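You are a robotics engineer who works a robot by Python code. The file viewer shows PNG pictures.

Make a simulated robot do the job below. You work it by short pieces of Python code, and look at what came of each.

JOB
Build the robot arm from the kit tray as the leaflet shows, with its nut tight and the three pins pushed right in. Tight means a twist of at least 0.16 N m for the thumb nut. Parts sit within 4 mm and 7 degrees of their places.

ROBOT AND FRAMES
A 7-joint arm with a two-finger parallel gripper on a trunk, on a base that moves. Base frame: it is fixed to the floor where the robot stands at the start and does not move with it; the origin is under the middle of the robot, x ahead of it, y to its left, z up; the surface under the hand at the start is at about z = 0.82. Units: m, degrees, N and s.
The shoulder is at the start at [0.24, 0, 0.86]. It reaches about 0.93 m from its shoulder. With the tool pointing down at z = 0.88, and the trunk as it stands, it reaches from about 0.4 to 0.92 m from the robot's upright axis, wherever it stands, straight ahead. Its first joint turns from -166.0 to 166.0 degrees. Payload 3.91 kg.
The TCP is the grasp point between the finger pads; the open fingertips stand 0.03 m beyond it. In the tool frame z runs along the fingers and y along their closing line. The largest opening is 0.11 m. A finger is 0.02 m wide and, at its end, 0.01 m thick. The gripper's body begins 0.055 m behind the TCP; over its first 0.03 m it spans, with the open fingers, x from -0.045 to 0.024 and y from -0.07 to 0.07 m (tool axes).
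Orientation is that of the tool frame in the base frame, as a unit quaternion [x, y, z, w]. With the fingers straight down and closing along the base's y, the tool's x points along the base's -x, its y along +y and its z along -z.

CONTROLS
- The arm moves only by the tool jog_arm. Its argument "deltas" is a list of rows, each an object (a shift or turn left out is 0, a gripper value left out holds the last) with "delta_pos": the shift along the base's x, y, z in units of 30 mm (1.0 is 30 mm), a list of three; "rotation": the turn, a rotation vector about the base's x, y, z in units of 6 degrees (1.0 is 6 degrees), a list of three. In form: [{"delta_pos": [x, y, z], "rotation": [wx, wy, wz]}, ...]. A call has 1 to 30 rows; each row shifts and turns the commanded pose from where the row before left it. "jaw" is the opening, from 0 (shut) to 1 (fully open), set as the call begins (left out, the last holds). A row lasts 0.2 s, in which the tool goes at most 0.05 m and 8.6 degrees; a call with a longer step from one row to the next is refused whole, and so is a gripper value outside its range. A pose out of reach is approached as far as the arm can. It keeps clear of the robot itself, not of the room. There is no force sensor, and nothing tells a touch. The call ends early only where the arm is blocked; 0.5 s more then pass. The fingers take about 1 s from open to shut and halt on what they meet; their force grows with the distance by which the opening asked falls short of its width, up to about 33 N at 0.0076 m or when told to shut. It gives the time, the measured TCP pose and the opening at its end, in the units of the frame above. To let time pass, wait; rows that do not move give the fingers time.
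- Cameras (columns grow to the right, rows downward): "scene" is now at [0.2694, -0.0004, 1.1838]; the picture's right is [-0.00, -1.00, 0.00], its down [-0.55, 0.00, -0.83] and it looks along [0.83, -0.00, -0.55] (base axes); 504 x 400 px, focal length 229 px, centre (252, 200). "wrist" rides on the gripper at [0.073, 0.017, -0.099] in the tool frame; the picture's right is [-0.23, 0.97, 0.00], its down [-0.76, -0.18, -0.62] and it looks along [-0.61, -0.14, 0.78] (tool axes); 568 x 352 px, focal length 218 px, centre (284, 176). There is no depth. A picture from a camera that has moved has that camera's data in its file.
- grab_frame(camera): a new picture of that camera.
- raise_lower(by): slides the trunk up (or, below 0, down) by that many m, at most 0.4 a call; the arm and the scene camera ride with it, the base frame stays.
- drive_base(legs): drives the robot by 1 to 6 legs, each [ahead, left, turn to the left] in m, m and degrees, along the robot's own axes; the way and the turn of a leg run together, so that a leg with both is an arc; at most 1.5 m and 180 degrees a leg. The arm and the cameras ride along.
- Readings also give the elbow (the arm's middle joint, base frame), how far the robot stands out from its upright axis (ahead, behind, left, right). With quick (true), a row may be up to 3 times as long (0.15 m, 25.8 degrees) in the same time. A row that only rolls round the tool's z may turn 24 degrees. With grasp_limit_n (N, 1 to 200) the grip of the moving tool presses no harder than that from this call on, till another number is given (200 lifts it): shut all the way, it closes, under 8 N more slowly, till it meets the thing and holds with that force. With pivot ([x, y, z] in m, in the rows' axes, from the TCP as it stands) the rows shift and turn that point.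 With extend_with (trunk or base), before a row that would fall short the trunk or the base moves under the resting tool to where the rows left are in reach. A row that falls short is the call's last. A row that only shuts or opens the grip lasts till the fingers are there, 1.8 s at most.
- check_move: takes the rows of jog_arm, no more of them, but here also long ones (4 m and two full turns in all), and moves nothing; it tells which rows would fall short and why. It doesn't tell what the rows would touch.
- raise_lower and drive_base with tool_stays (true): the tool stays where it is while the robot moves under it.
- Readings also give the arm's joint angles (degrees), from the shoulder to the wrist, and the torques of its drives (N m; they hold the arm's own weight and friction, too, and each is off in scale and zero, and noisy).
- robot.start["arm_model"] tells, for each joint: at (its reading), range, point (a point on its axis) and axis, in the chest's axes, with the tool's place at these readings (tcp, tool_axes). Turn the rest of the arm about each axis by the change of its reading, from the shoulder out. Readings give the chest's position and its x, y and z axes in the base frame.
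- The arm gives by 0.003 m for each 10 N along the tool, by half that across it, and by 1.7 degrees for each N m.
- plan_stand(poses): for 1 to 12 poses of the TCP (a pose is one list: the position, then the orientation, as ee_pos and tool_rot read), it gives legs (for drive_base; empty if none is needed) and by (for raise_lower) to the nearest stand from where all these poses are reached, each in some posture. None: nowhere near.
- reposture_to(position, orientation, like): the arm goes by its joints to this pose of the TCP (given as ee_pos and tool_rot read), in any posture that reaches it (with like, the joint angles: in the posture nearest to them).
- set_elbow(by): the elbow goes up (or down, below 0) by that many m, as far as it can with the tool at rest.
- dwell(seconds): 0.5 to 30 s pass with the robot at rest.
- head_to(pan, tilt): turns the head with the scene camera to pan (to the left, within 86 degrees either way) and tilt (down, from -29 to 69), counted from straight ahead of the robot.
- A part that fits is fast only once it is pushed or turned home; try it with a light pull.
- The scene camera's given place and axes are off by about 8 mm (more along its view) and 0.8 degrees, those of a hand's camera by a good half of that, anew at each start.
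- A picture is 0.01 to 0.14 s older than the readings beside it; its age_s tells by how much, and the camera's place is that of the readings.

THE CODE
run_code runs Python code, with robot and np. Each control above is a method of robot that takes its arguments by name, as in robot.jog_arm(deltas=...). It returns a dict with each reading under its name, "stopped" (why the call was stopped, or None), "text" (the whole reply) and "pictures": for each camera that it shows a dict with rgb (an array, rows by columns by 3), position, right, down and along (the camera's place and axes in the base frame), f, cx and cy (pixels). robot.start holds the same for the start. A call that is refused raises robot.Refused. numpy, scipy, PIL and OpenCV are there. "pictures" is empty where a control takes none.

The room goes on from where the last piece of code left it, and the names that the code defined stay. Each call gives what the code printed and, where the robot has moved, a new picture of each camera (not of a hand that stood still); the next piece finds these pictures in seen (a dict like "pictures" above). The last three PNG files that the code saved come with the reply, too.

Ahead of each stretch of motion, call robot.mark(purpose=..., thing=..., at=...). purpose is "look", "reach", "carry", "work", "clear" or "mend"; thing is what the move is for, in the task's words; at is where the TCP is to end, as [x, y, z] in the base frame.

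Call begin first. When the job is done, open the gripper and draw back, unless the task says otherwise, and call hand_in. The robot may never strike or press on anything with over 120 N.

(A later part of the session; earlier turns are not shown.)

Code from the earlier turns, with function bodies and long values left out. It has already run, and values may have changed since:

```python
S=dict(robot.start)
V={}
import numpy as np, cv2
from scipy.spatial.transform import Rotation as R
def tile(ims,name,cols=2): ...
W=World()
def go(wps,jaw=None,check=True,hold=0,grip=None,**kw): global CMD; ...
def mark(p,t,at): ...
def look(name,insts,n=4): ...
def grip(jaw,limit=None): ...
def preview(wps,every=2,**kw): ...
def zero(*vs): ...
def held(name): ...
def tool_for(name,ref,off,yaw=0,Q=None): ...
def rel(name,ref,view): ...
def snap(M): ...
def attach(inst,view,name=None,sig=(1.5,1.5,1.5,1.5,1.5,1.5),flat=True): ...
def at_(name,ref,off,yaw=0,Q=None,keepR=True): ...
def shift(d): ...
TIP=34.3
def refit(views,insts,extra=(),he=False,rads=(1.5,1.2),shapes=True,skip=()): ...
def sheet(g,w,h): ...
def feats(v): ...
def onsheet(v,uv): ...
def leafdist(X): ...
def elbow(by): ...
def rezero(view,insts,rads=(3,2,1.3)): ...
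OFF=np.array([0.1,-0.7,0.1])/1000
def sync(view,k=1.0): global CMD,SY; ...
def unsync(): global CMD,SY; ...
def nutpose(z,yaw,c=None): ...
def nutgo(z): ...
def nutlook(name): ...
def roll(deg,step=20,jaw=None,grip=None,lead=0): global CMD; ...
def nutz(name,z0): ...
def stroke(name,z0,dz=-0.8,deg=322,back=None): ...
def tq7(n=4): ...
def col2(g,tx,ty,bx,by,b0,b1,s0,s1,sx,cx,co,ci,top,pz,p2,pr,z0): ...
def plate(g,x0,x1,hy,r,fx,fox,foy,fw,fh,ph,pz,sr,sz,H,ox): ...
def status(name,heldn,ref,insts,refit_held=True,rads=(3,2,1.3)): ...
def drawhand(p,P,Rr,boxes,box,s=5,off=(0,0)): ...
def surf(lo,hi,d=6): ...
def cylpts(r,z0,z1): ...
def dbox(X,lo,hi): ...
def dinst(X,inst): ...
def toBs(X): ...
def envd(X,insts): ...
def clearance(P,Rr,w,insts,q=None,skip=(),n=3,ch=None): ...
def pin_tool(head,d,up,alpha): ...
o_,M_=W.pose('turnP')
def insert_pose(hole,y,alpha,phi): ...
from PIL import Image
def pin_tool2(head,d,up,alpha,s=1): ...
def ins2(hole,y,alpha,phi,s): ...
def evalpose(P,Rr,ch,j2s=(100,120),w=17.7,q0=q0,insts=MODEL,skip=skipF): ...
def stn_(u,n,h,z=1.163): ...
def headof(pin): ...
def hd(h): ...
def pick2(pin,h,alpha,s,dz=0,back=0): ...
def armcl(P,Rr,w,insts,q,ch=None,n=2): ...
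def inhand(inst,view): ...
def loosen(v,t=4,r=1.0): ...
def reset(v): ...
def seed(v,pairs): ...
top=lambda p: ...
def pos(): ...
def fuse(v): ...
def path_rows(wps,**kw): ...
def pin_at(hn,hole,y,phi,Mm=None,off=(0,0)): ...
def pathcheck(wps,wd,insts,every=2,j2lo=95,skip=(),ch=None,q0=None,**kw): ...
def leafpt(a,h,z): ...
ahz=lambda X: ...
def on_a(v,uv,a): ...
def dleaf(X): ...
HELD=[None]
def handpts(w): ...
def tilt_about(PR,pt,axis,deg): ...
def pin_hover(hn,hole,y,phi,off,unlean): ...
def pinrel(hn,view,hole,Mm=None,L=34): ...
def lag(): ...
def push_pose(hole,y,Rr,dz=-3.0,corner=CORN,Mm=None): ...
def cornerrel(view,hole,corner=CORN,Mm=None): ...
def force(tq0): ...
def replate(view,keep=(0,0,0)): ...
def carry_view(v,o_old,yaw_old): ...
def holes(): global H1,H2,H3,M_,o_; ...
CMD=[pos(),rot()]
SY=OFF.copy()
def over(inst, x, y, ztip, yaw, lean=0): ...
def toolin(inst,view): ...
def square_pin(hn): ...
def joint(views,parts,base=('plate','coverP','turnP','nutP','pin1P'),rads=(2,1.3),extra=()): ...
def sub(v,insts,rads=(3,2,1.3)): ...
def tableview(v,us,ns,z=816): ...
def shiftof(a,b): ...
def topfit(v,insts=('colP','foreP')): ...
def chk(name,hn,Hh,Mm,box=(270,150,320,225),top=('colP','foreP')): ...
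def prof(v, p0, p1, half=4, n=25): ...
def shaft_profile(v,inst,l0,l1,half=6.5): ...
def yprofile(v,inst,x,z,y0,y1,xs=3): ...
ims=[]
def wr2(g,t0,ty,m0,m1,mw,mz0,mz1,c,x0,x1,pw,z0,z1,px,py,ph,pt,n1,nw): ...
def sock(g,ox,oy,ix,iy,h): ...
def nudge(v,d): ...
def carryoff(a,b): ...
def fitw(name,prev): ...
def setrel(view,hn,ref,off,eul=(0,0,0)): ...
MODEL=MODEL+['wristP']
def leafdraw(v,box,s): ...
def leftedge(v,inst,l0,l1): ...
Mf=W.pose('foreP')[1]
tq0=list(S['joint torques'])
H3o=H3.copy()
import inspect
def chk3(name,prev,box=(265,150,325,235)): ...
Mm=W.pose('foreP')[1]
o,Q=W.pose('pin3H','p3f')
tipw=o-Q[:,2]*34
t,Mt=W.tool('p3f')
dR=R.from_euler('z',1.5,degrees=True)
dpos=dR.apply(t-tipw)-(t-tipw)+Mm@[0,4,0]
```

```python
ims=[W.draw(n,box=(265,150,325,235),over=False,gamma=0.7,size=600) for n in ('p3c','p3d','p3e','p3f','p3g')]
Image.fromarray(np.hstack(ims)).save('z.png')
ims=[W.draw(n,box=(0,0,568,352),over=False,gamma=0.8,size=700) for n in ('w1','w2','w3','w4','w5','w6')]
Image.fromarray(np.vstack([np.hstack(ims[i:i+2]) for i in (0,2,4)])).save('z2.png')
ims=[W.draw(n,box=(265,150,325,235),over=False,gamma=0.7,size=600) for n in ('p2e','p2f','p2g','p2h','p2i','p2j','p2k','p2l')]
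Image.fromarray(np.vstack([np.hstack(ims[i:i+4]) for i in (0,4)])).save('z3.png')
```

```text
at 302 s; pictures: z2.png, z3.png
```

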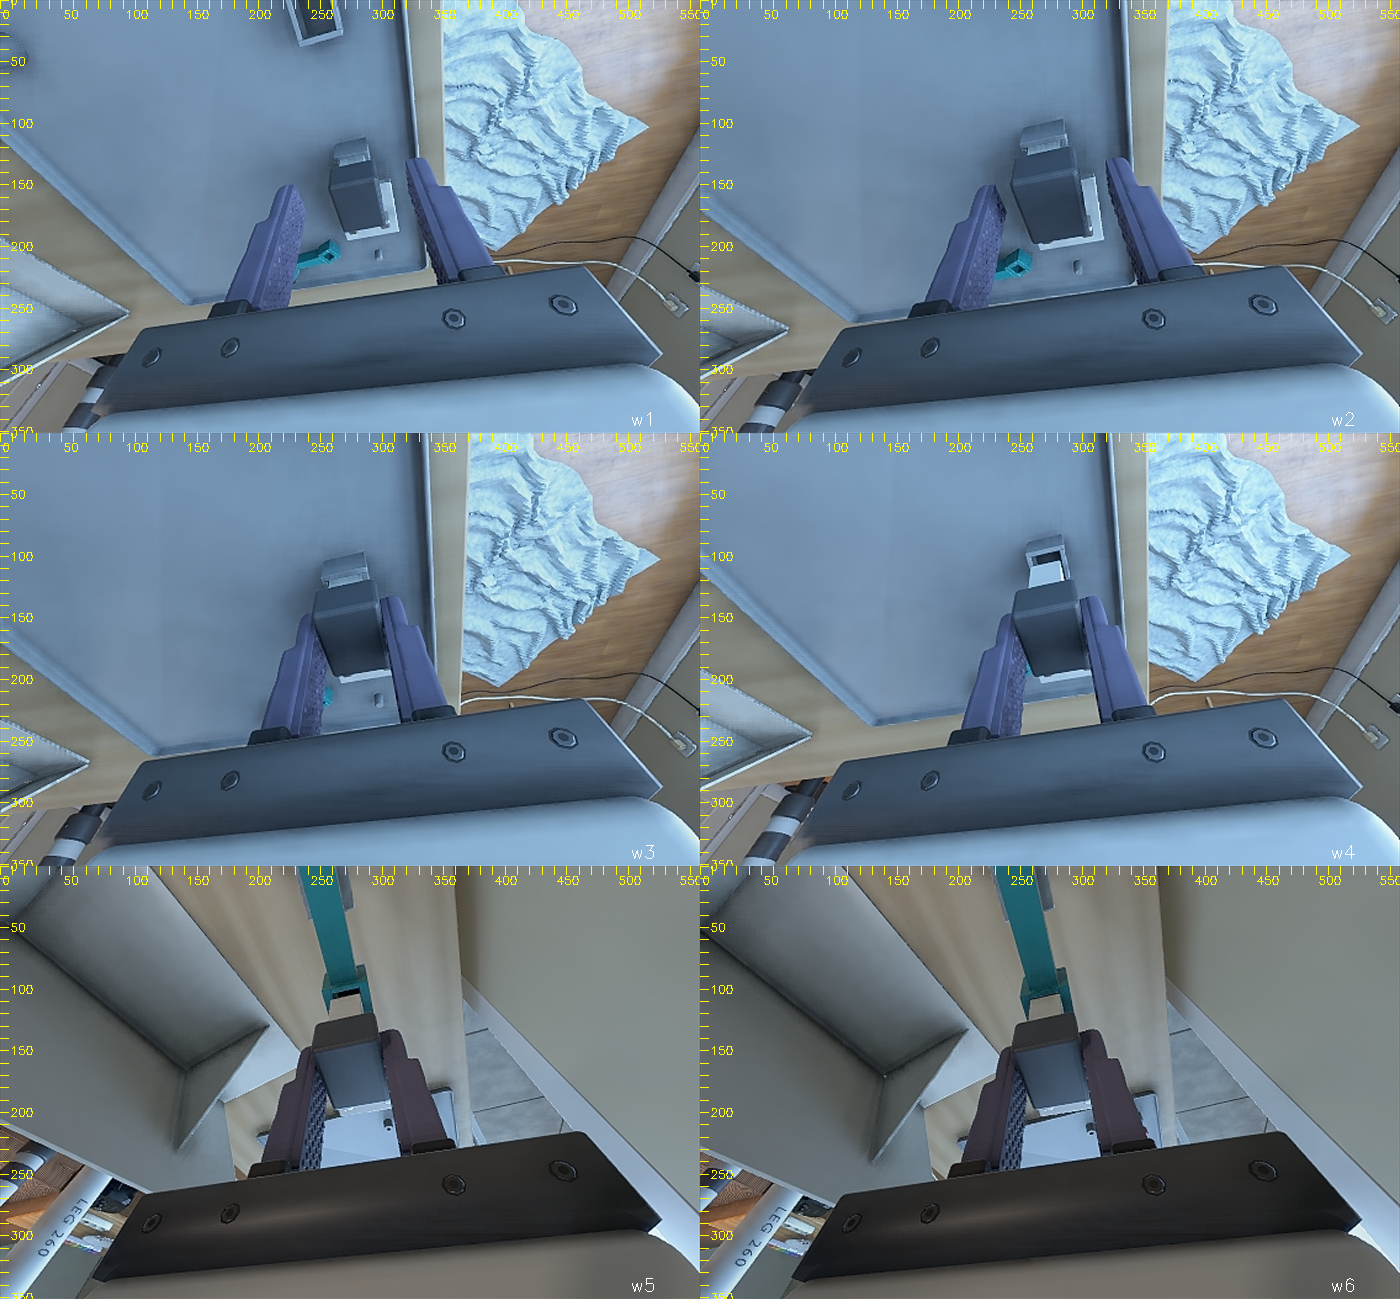

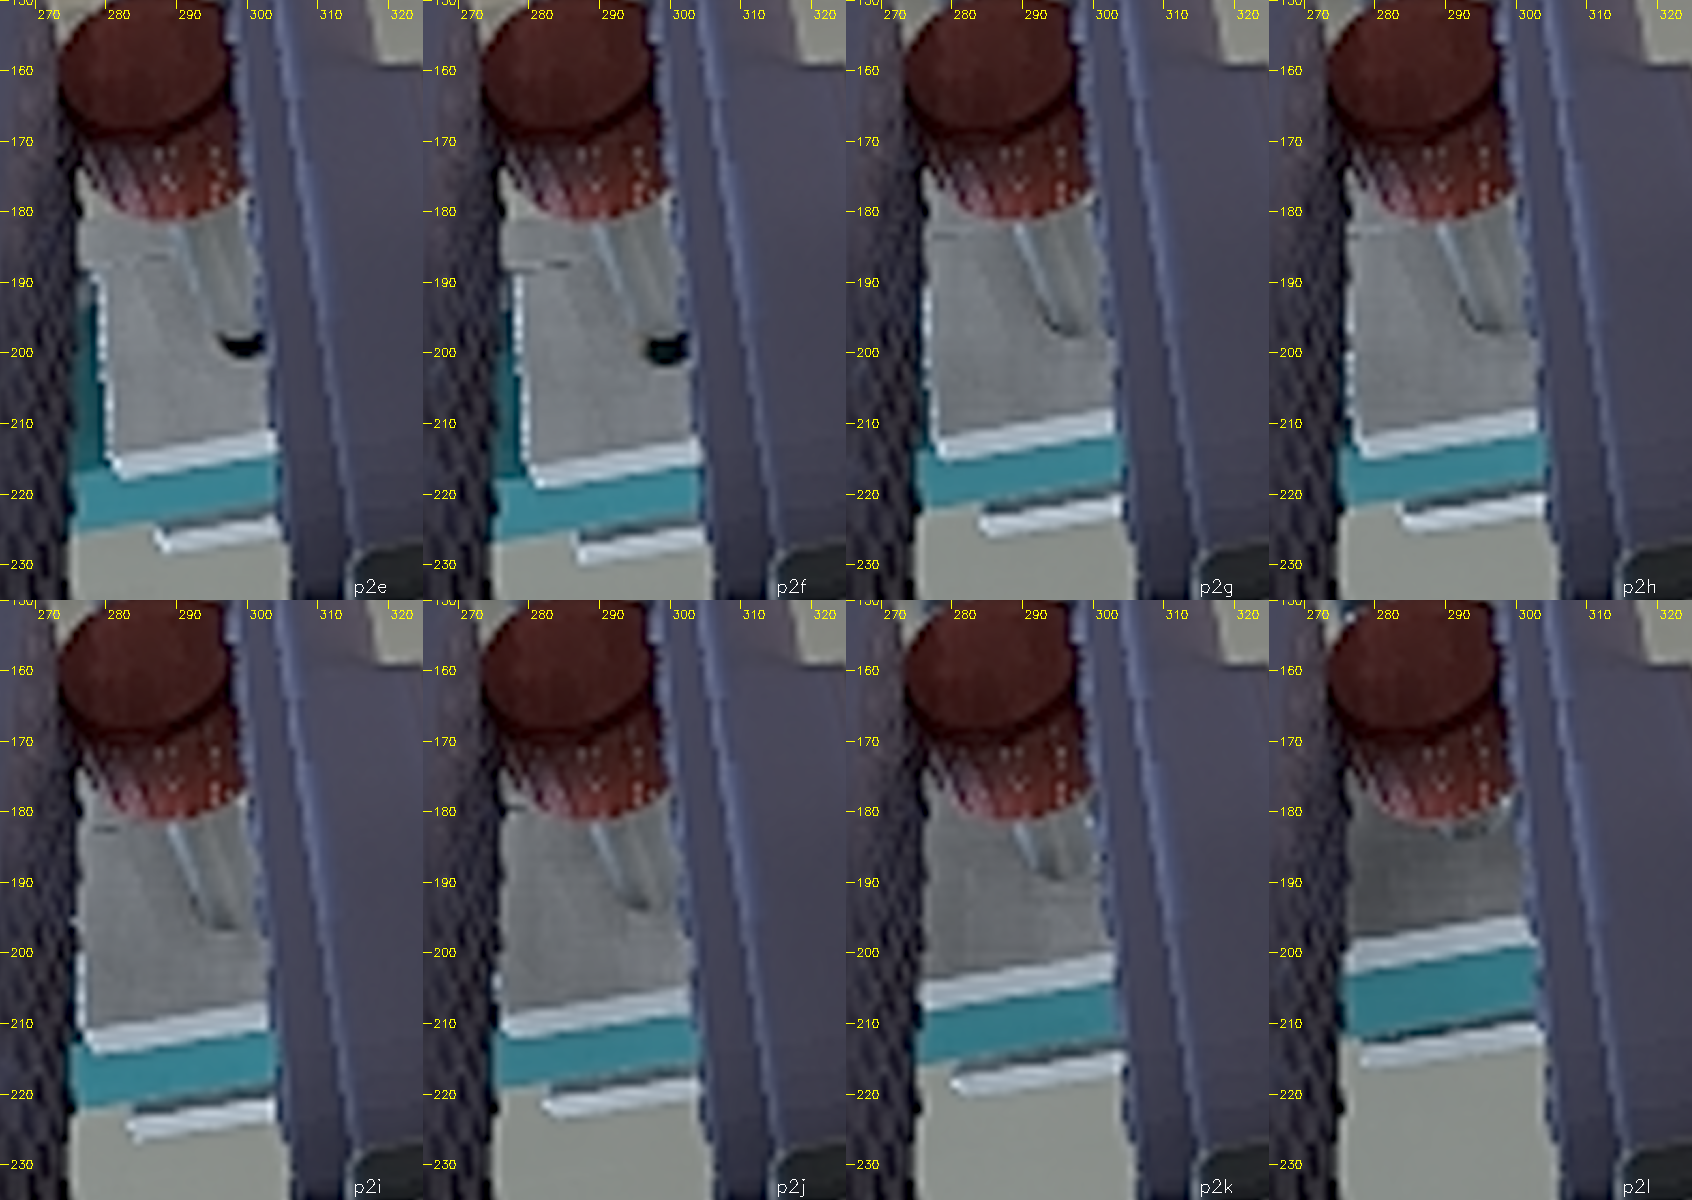

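View /workdir/runs/start0/z.png

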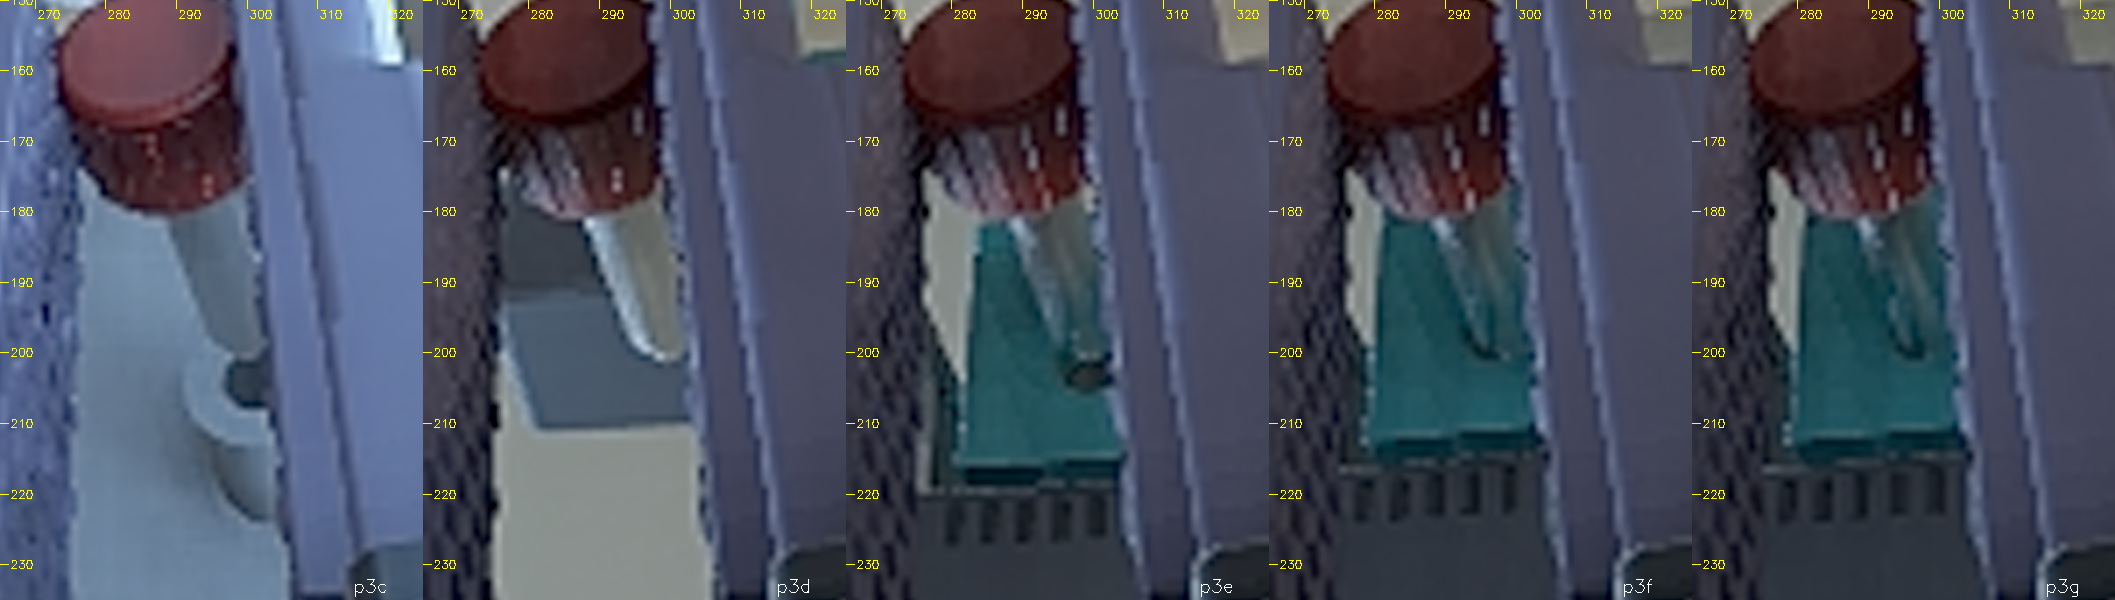

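```python
print(type(V['p3d']), V['p3d'].keys() if isinstance(V['p3d'],dict) else '')
import cv2
def crop(n,box,s=24,gain=None):
    im=V[n]['rgb'].astype(np.float32); x0,y0,x1,y1=box
    M=np.array([[1/s,0,x0-0.5+0.5/s],[0,1/s,y0-0.5+0.5/s]],np.float32)
    o=cv2.warpAffine(im,M,((x1-x0)*s,(y1-y0)*s),flags=cv2.INTER_CUBIC|cv2.WARP_INVERSE_MAP)
    o=np.clip(o/np.percentile(o,99.5),0,1)**0.8*255; o=o.astype(np.uint8).copy()
    for x in range(x0,x1):
        if x%5==0: cv2.line(o,((x-x0)*s,0),((x-x0)*s,o.shape[0]),(255,255,0),1); cv2.putText(o,str(x),((x-x0)*s+2,14),0,0.5,(255,255,0),1)
    for y in range(y0,y1):
        if y%5==0: cv2.line(o,(0,(y-y0)*s),(o.shape[1],(y-y0)*s),(255,255,0),1); cv2.putText(o,str(y),(2,(y-y0)*s-2),0,0.5,(255,255,0),1)
    cv2.putText(o,n,(o.shape[1]-50,o.shape[0]-8),0,0.6,(255,255,255),1)
    return o
bx=(286,184,306,210)
a=np.hstack([crop(n,bx,s=20) for n in ('p3d','p3e','p3f','p3g')]); b=np.hstack([crop(n,bx,s=20) for n in ('p2f','p2g','p2h','p2i')])
Image.fromarray(np.vstack([a,b])).save('z3.png')
```

```text
<class 'dict'> dict_keys(['position', 'right', 'down', 'along', 'f', 'cx', 'cy', 'age_s', 'rgb', 'P', 'R', 'name', 'width', 'q', 'f32', 'chest'])
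at 302 s; pictures: z3.png
```

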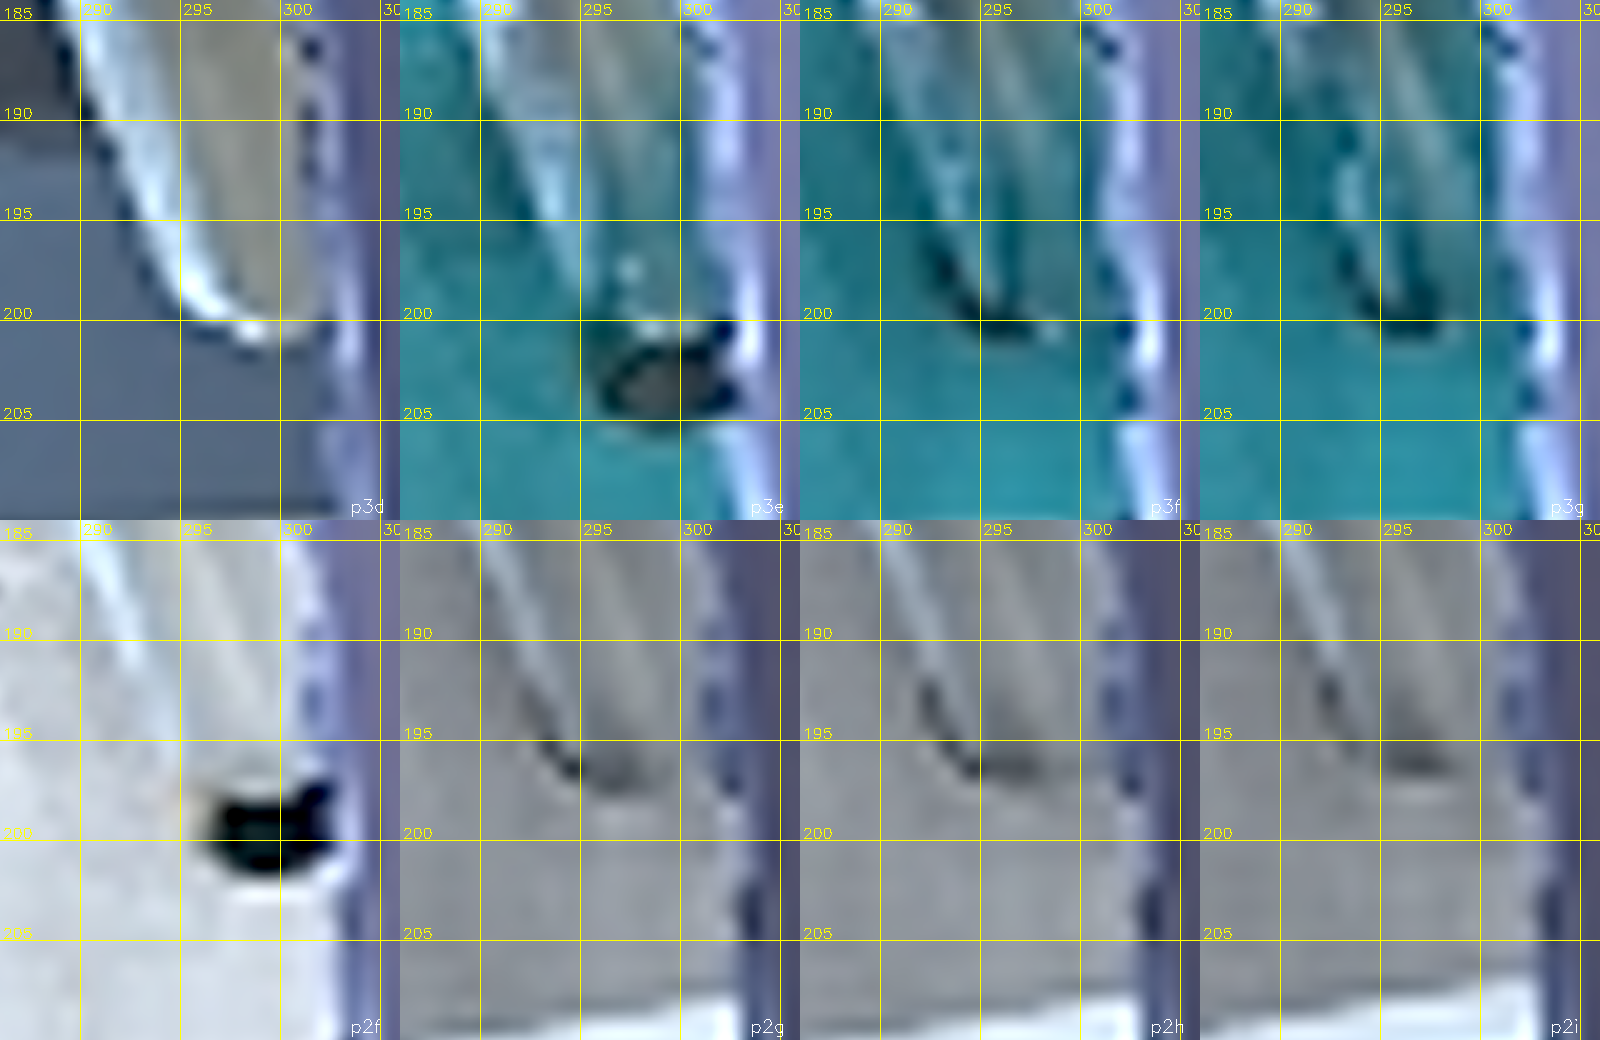

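```python
Mm=W.pose('foreP')[1]
go([shift(Mm@[0,4,0])],v=0.003)
chk3('p3h','p3g')
a=np.hstack([crop(n,bx,s=20) for n in ('p3f','p3g','p3h')]); Image.fromarray(a).save('z3.png')
```

```text
rows 3 err mm [-0.2  1.3 -0. ] deg [ 0.04 -0.43 -0.25] B [ 380.3  360.  1027.1] w 0.0166 q [-81.8, 101.7, 84.1, 129.5, 81.0, 74.9, 134.0] clear [0.188, 0.149, 0.132]
p3h@ x=-1.37(0.42) y=0.36(0.29) z=0.06(0.37) a=0.02(0.09) b=0.09(0.10) c=0.09(0.08)
tool moved by readings vs rezero [-0.28  3.92  0.09]
{'turnP:yaw': 2.19, 'colP:rx': -0.19, 'colP:ry': -0.73, 'colP:yaw': 1.98, 'foreP:yaw': -0.48, 'foreP:ry': -0.12, 'foreP:rx': -0.15, 'wristP:yaw': 0.0} socket moved [-2.6  4.5  1.7]
p3h head [  0.02 -40.18  -1.59] tip [ 0.43 -6.18 -1.19] tilt x,z deg [0.69 0.69]
force [-1.   0.6 -0.4]
at 303 s; pictures: scene, wrist, z.png, z2.png, z3.png
```

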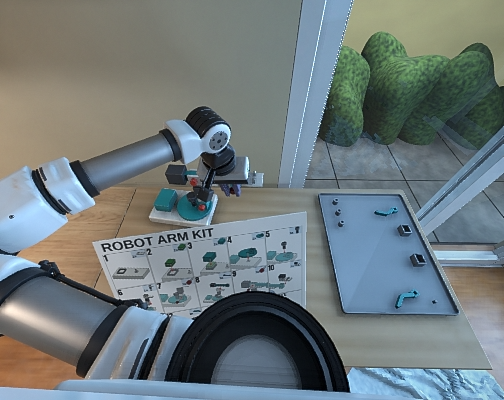

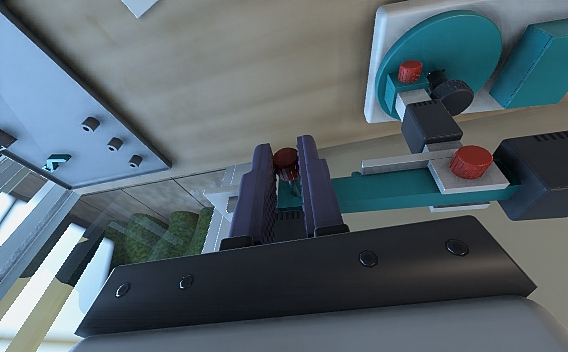

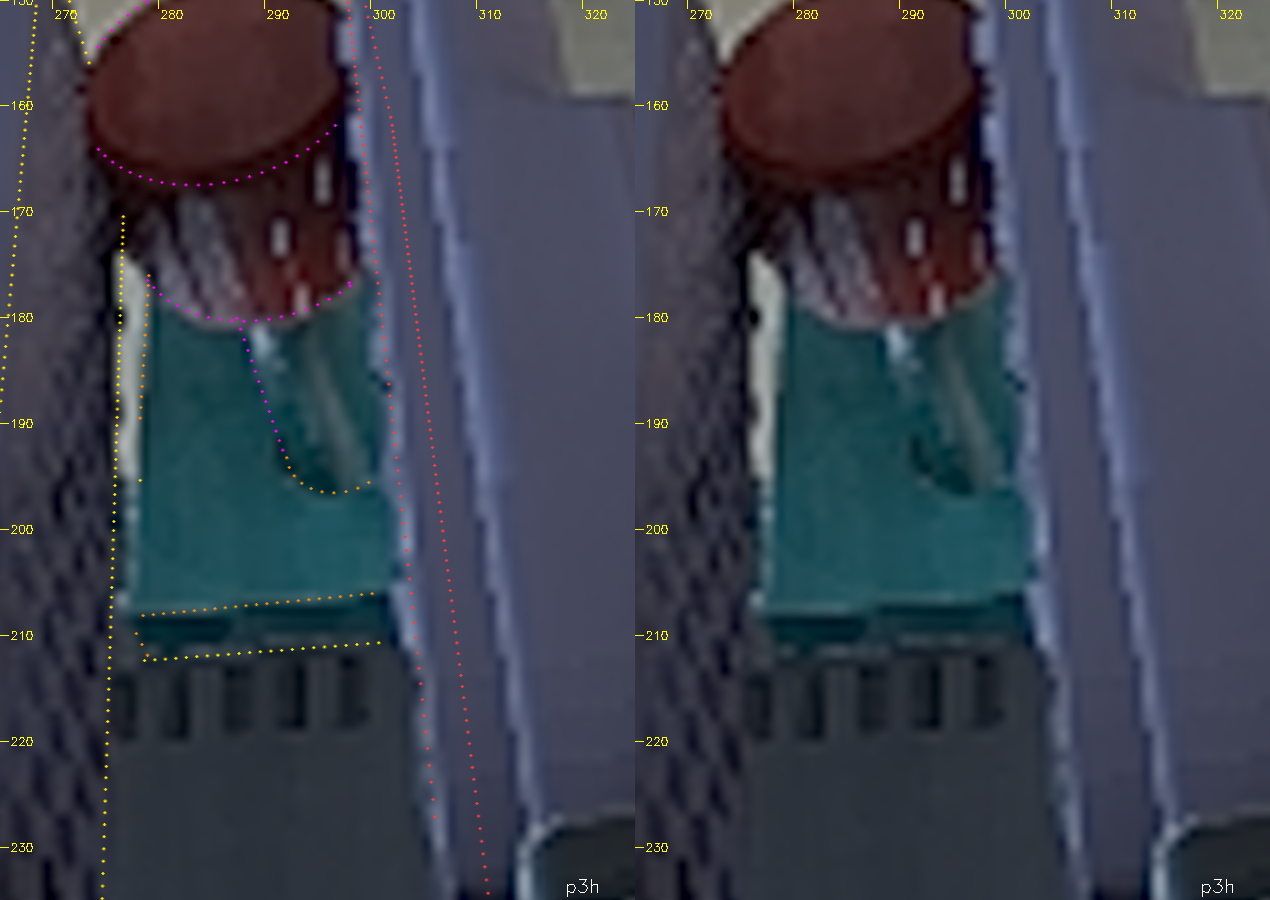

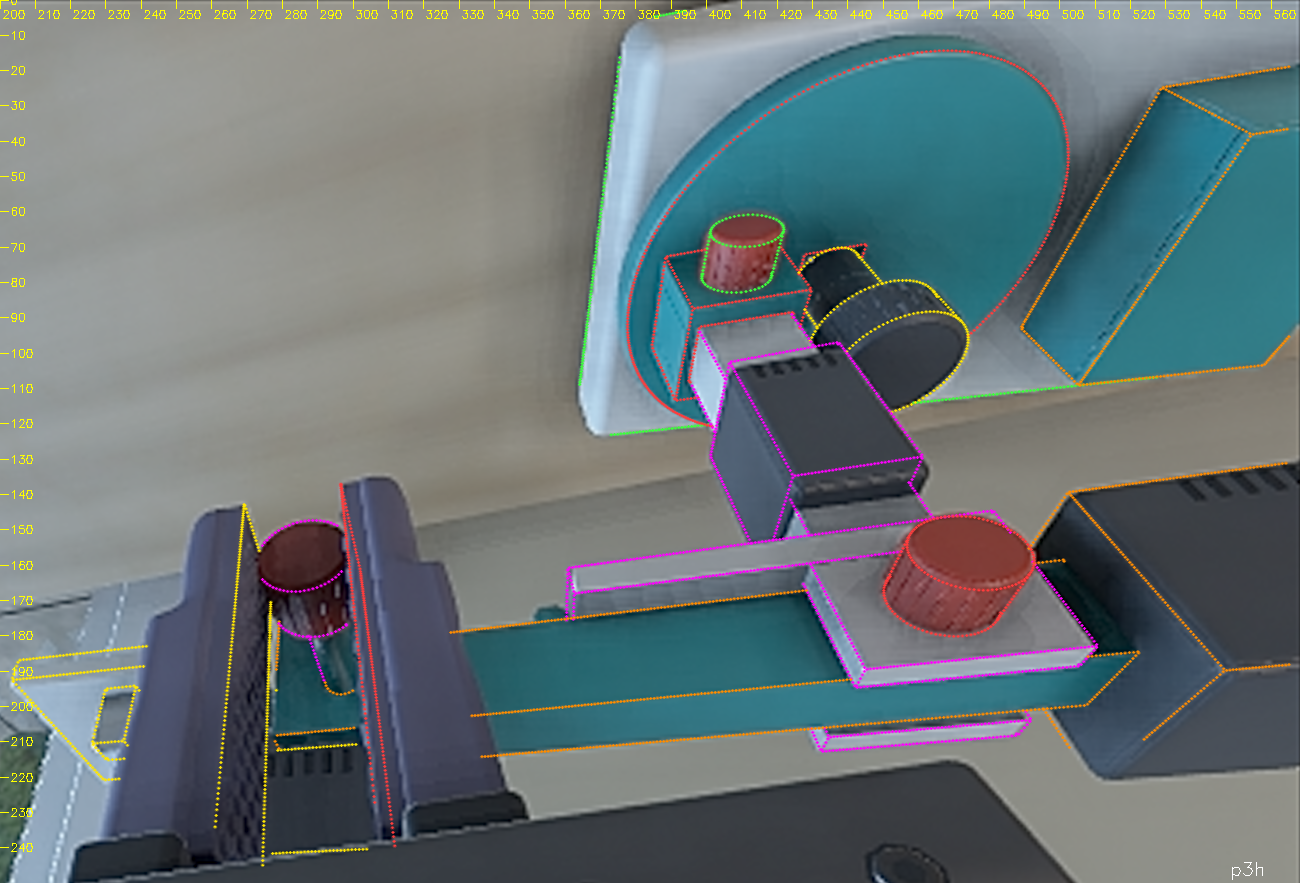

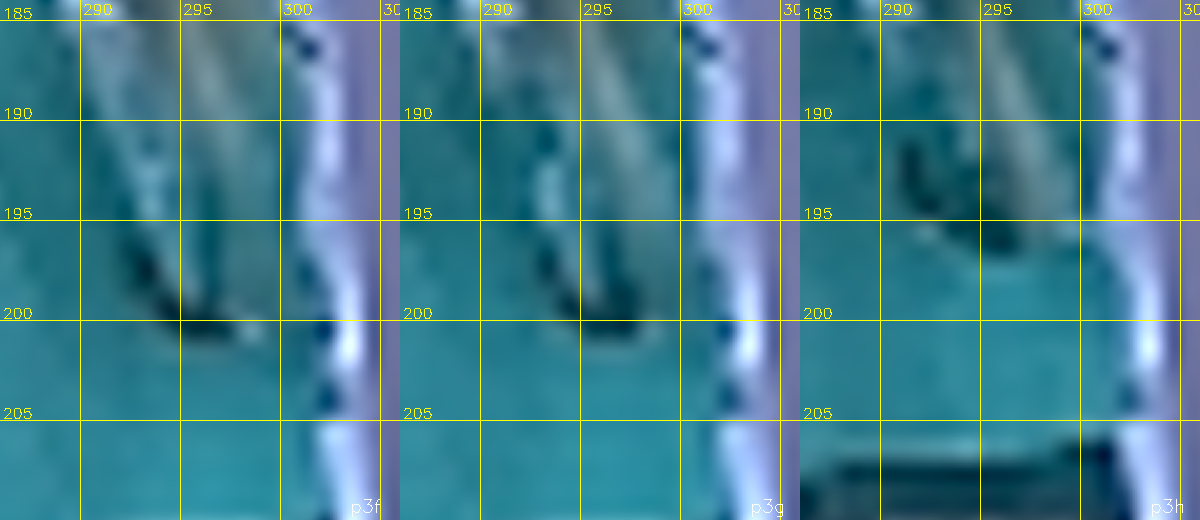

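```python
Mm=W.pose('foreP')[1]
go([shift(Mm@[0.3,8,0])],v=0.005)
chk3('p3i','p3h')
```

```text
rows 4 err mm [ 0.6  1.2 -1.4] deg [ 0.04 -0.43 -0.25] B [ 381.7  368.6 1025.7] w 0.0166 q [-80.5, 101.6, 84.5, 128.1, 81.2, 74.9, 134.2] clear [0.183, 0.148, 0.14]
p3i@ x=-1.78(0.41) y=-0.08(0.30) z=1.12(0.37) a=-0.03(0.09) b=0.15(0.10) c=0.05(0.08)
tool moved by readings vs rezero [ 0.32  8.37 -0.3 ]
{'turnP:yaw': 2.06, 'colP:rx': -0.14, 'colP:ry': -0.58, 'colP:yaw': 2.38, 'foreP:yaw': -0.13, 'foreP:ry': 0.16, 'foreP:rx': -0.31, 'wristP:yaw': 0.0} socket moved [-2.1  5.6  0.9]
p3i head [ -0.42 -33.18  -1.05] tip [ 0.4   0.81 -0.63] tilt x,z deg [1.37 0.71]
force [-0.9  1.4 -1.8]
at 304 s; pictures: scene, wrist, z.png, z2.png
```

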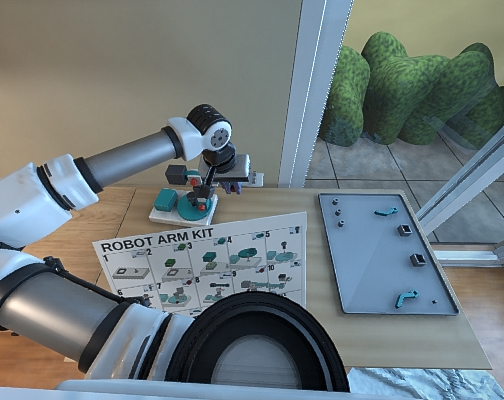

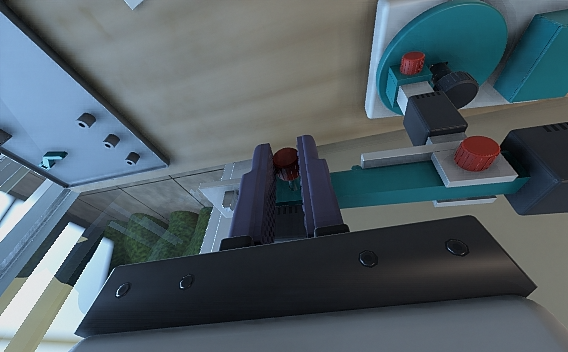

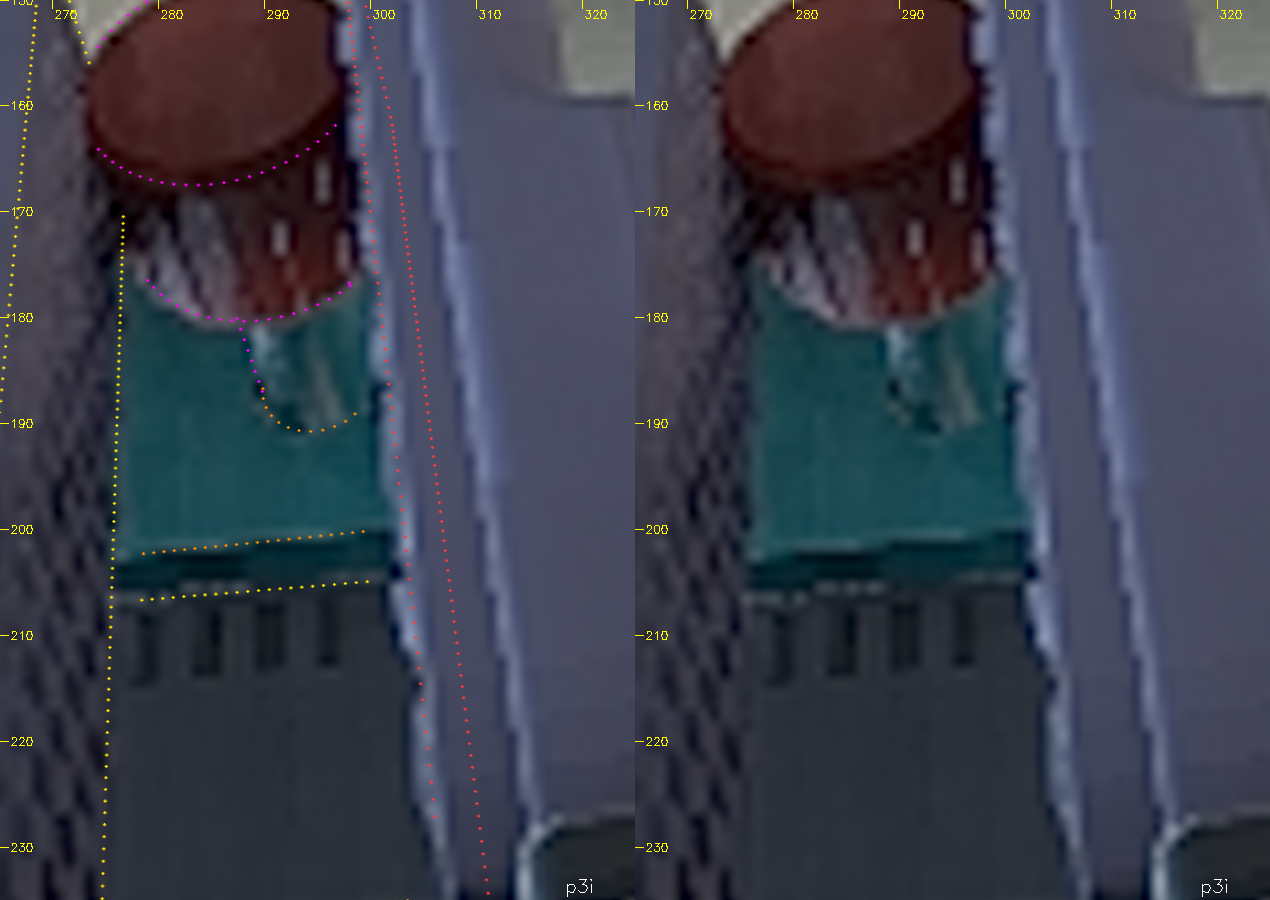

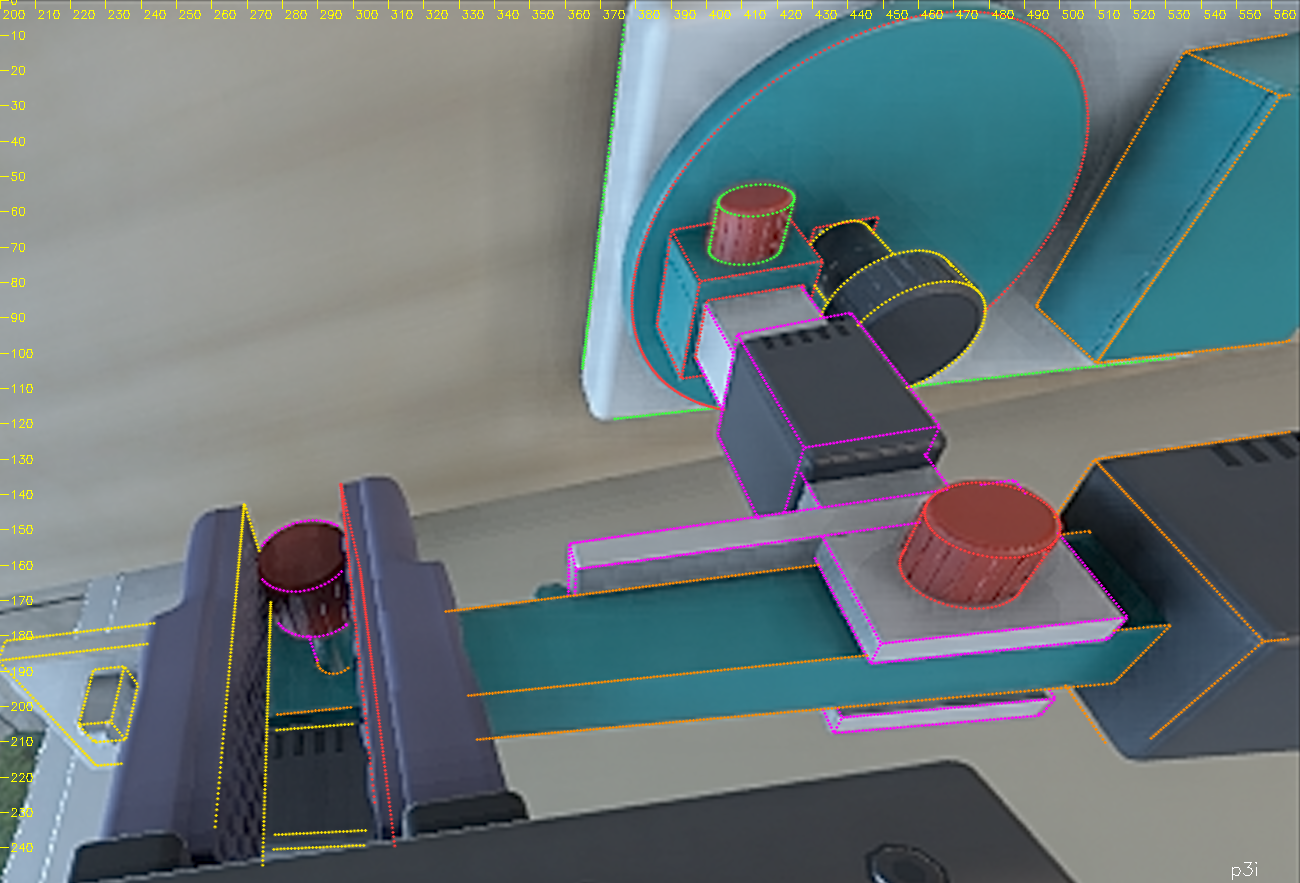

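```python
t,Mt=W.tool('p3i'); of,Mm=W.pose('foreP')
for sgn in (1,-1):
    for x in (-10,10):
        for yy in (8.3,18.3):
            print(sgn,x,yy,np.round(Mm.T@(t+Mt@[x,sgn*yy,TIP]-of),1))
print(np.round(Mm.T@Mt,3)); print(SY,OFF)
```

```text
1 -10 8.3 [106.7 -33.5  15. ]
1 -10 18.3 [ 96.7 -33.3  14. ]
1 10 8.3 [106.6 -53.1  11. ]
1 10 18.3 [ 96.6 -52.9  10. ]
-1 -10 8.3 [123.2 -34.   16.6]
-1 -10 18.3 [133.2 -34.2  17.6]
-1 10 8.3 [123.1 -53.6  12.6]
-1 10 18.3 [133.  -53.8  13.6]
[[-0.005 -0.995  0.101]
 [-0.98   0.025  0.199]
 [-0.2   -0.098 -0.975]]
[-0.0008 -0.0024  0.0009] [ 0.0001 -0.0007  0.0001]
at 304 s; pictures: none, as the robot has not moved
```

```python
W.place('pin3P','pin',[114.8,-33.2,22.7],0,parent='foreP',R0=[[1,0,0],[0,0,-1],[0,1,0]],sig=(0.3,8,0.3,.01,.01,.01))
if 'pin3P' not in MODEL: MODEL.append('pin3P')
unsync(); HELD[0]=None
Mm=W.pose('foreP')[1]
P1=shift(Mm@[0,-1,0]+[0,0,30]); 
Ph=over('foreP',114.8,-15.5,72,180)
Pm=(shift(Mm@[0,0,0]+[0,0,62])[0],CMD[1])
Pd=over('foreP',114.8,-15.5,27,180)
wps=[P1,Pm,Ph]
rows=pathcheck(wps,77,MODEL,every=1,v=0.08,w=60)
print(clearance(*Pd,77,MODEL,n=6))
```

```text
0 [381, 368, 1068] [-81, 104, 79, 126, 75, 78, 135] 132 | low [-79, 95, 75, 126, 80, 87, 133] 0.0 [(22, 'fing', 'wristP'), (30, 'fing', 'foreP')]
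1 [383, 384, 1087] [-76, 113, 81, 121, 70, 79, 96] 138 | low [-72, 95, 72, 121, 81, 97, 91] 0.0 [(15, 'fing', 'wristP'), (43, 'fing', 'foreP')]
2 [385, 397, 1086] [-71, 119, 87, 115, 64, 79, 63] 106 | low [-68, 95, 73, 115, 79, 102, 56] 0.0 [(11, 'fing', 'wristP'), (38, 'fing', 'foreP')]
3 [386, 402, 1086] [-70, 120, 90, 113, 61, 79, 52] 93 | low [-66, 95, 73, 113, 78, 103, 43] 0.0 [(13, 'fing', 'wristP'), (38, 'fing', 'foreP')]
[(7, 'fing', 'wristP'), (8, 'fing', 'foreP'), (8, 'fing', 'pin3P'), (46, 'fing', 'colP'), (53, 'body', 'wristP'), (54, 'side', 'wristP')]
at 304 s; pictures: none, as the robot has not moved
```

```python
Ph=over('foreP',114.8,-15.5,74,180)
Pm=(shift([0,0,64])[0],CMD[1])
wps=[P1,Pm,Ph]
rows=pathcheck(wps,77,MODEL,every=1)
```

```text
0 [381, 368, 1048] [-81, 103, 82, 127, 78, 77, 135] 119 | low [-80, 95, 78, 127, 82, 85, 133] 0.0 [(17, 'fing', 'wristP'), (22, 'fing', 'foreP')]
1 [381, 369, 1085] [-81, 105, 77, 125, 73, 80, 135] 144 | low [-78, 95, 72, 125, 79, 90, 133] 0.0 [(27, 'fing', 'wristP'), (44, 'fing', 'foreP')]
2 [382, 371, 1090] [-80, 107, 77, 124, 72, 80, 129] 152 | low [-77, 95, 71, 125, 79, 92, 126] 0.0 [(26, 'fing', 'wristP'), (49, 'fing', 'foreP')]
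3 [382, 374, 1090] [-79, 108, 78, 124, 72, 80, 122] 157 | low [-76, 95, 71, 124, 80, 93, 119] 0.0 [(22, 'fing', 'wristP'), (50, 'fing', 'foreP')]
4 [382, 377, 1090] [-79, 110, 79, 123, 72, 79, 115] 152 | low [-75, 95, 71, 123, 80, 94, 111] 0.0 [(20, 'fing', 'wristP'), (50, 'fing', 'foreP')]
5 [383, 379, 1090] [-78, 111, 80, 122, 71, 79, 108] 147 | low [-74, 95, 71, 123, 80, 95, 104] 0.0 [(19, 'fing', 'wristP'), (48, 'fing', 'foreP')]
6 [383, 382, 1089] [-77, 113, 81, 121, 70, 79, 101] 142 | low [-73, 95, 71, 122, 80, 96, 97] 0.0 [(18, 'fing', 'wristP'), (47, 'fing', 'foreP')]
7 [383, 384, 1089] [-76, 114, 82, 121, 69, 79, 95] 137 | low [-72, 95, 72, 121, 80, 98, 90] 0.0 [(17, 'fing', 'wristP'), (45, 'fing', 'foreP')]
8 [384, 387, 1089] [-75, 115, 83, 120, 68, 79, 88] 131 | low [-71, 95, 72, 120, 80, 99, 83] 0.0 [(16, 'fing', 'wristP'), (44, 'fing', 'foreP')]
9 [384, 389, 1089] [-74, 116, 84, 118, 67, 79, 82] 125 | low [-70, 95, 72, 119, 80, 100, 76] 0.0 [(15, 'fing', 'wristP'), (43, 'fing', 'foreP')]
10 [384, 392, 1089] [-73, 117, 85, 117, 66, 79, 76] 118 | low [-69, 95, 72, 118, 80, 101, 69] 0.0 [(14, 'fing', 'wristP'), (42, 'fing', 'foreP')]
11 [385, 394, 1088] [-72, 119, 86, 116, 64, 79, 69] 112 | low [-68, 95, 72, 116, 80, 102, 62] 0.0 [(13, 'fing', 'wristP'), (41, 'fing', 'foreP')]
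12 [385, 397, 1088] [-71, 120, 88, 115, 63, 79, 63] 105 | low [-67, 95, 73, 115, 79, 102, 56] 0.0 [(13, 'fing', 'wristP'), (40, 'fing', 'foreP')]
13 [385, 399, 1088] [-71, 120, 89, 114, 62, 79, 57] 99 | low [-67, 95, 73, 114, 79, 103, 49] 0.0 [(13, 'fing', 'wristP'), (40, 'fing', 'foreP')]
14 [386, 401, 1088] [-70, 121, 90, 113, 61, 79, 54] 95 | low [-66, 95, 73, 113, 78, 103, 45] 0.0 [(14, 'fing', 'wristP'), (40, 'fing', 'foreP')]
15 [386, 402, 1088] [-70, 121, 90, 113, 60, 79, 52] 93 | low [-66, 95, 73, 113, 78, 103, 43] 0.0 [(14, 'fing', 'wristP'), (40, 'fing', 'foreP')]
at 304 s; pictures: none, as the robot has not moved
```

```python
mark('clear','pin 3',P1[0])
grip(0.33)
mark('reach','pin 3 (to pinch it home)',Pd[0])
go(wps,jaw=0.7)
look('p3j',MODEL,n=8); loosen('p3j',3,0.4); rezero('p3j',['plate','coverP','nutP'],rads=(4,3,2,1.3))
Image.fromarray(W.draw('p3j',gamma=0.7,box=(120,0,440,280),size=1300)).save('z2.png')
Image.fromarray(W.draw('p3j',gamma=0.7,box=(120,0,440,280),size=1300,over=False)).save('z3.png')
```

```text
width 0.0366 t 304.6
rows 16 err mm [-0.6 -0.5  0.5] deg [0.72 0.17 0.  ] B [ 385.8  400.9 1088.4] w 0.0766 q [-69.1, 110.3, 82.6, 112.8, 68.4, 89.1, 47.0] clear [0.198, 0.206, 0.2]
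p3j@ x=0.84(1.29) y=0.60(1.28) z=-0.06(1.34) a=-0.04(0.30) b=0.29(0.28) c=-0.09(0.17)
at 308 s; pictures: scene, wrist, z2.png, z3.png
```

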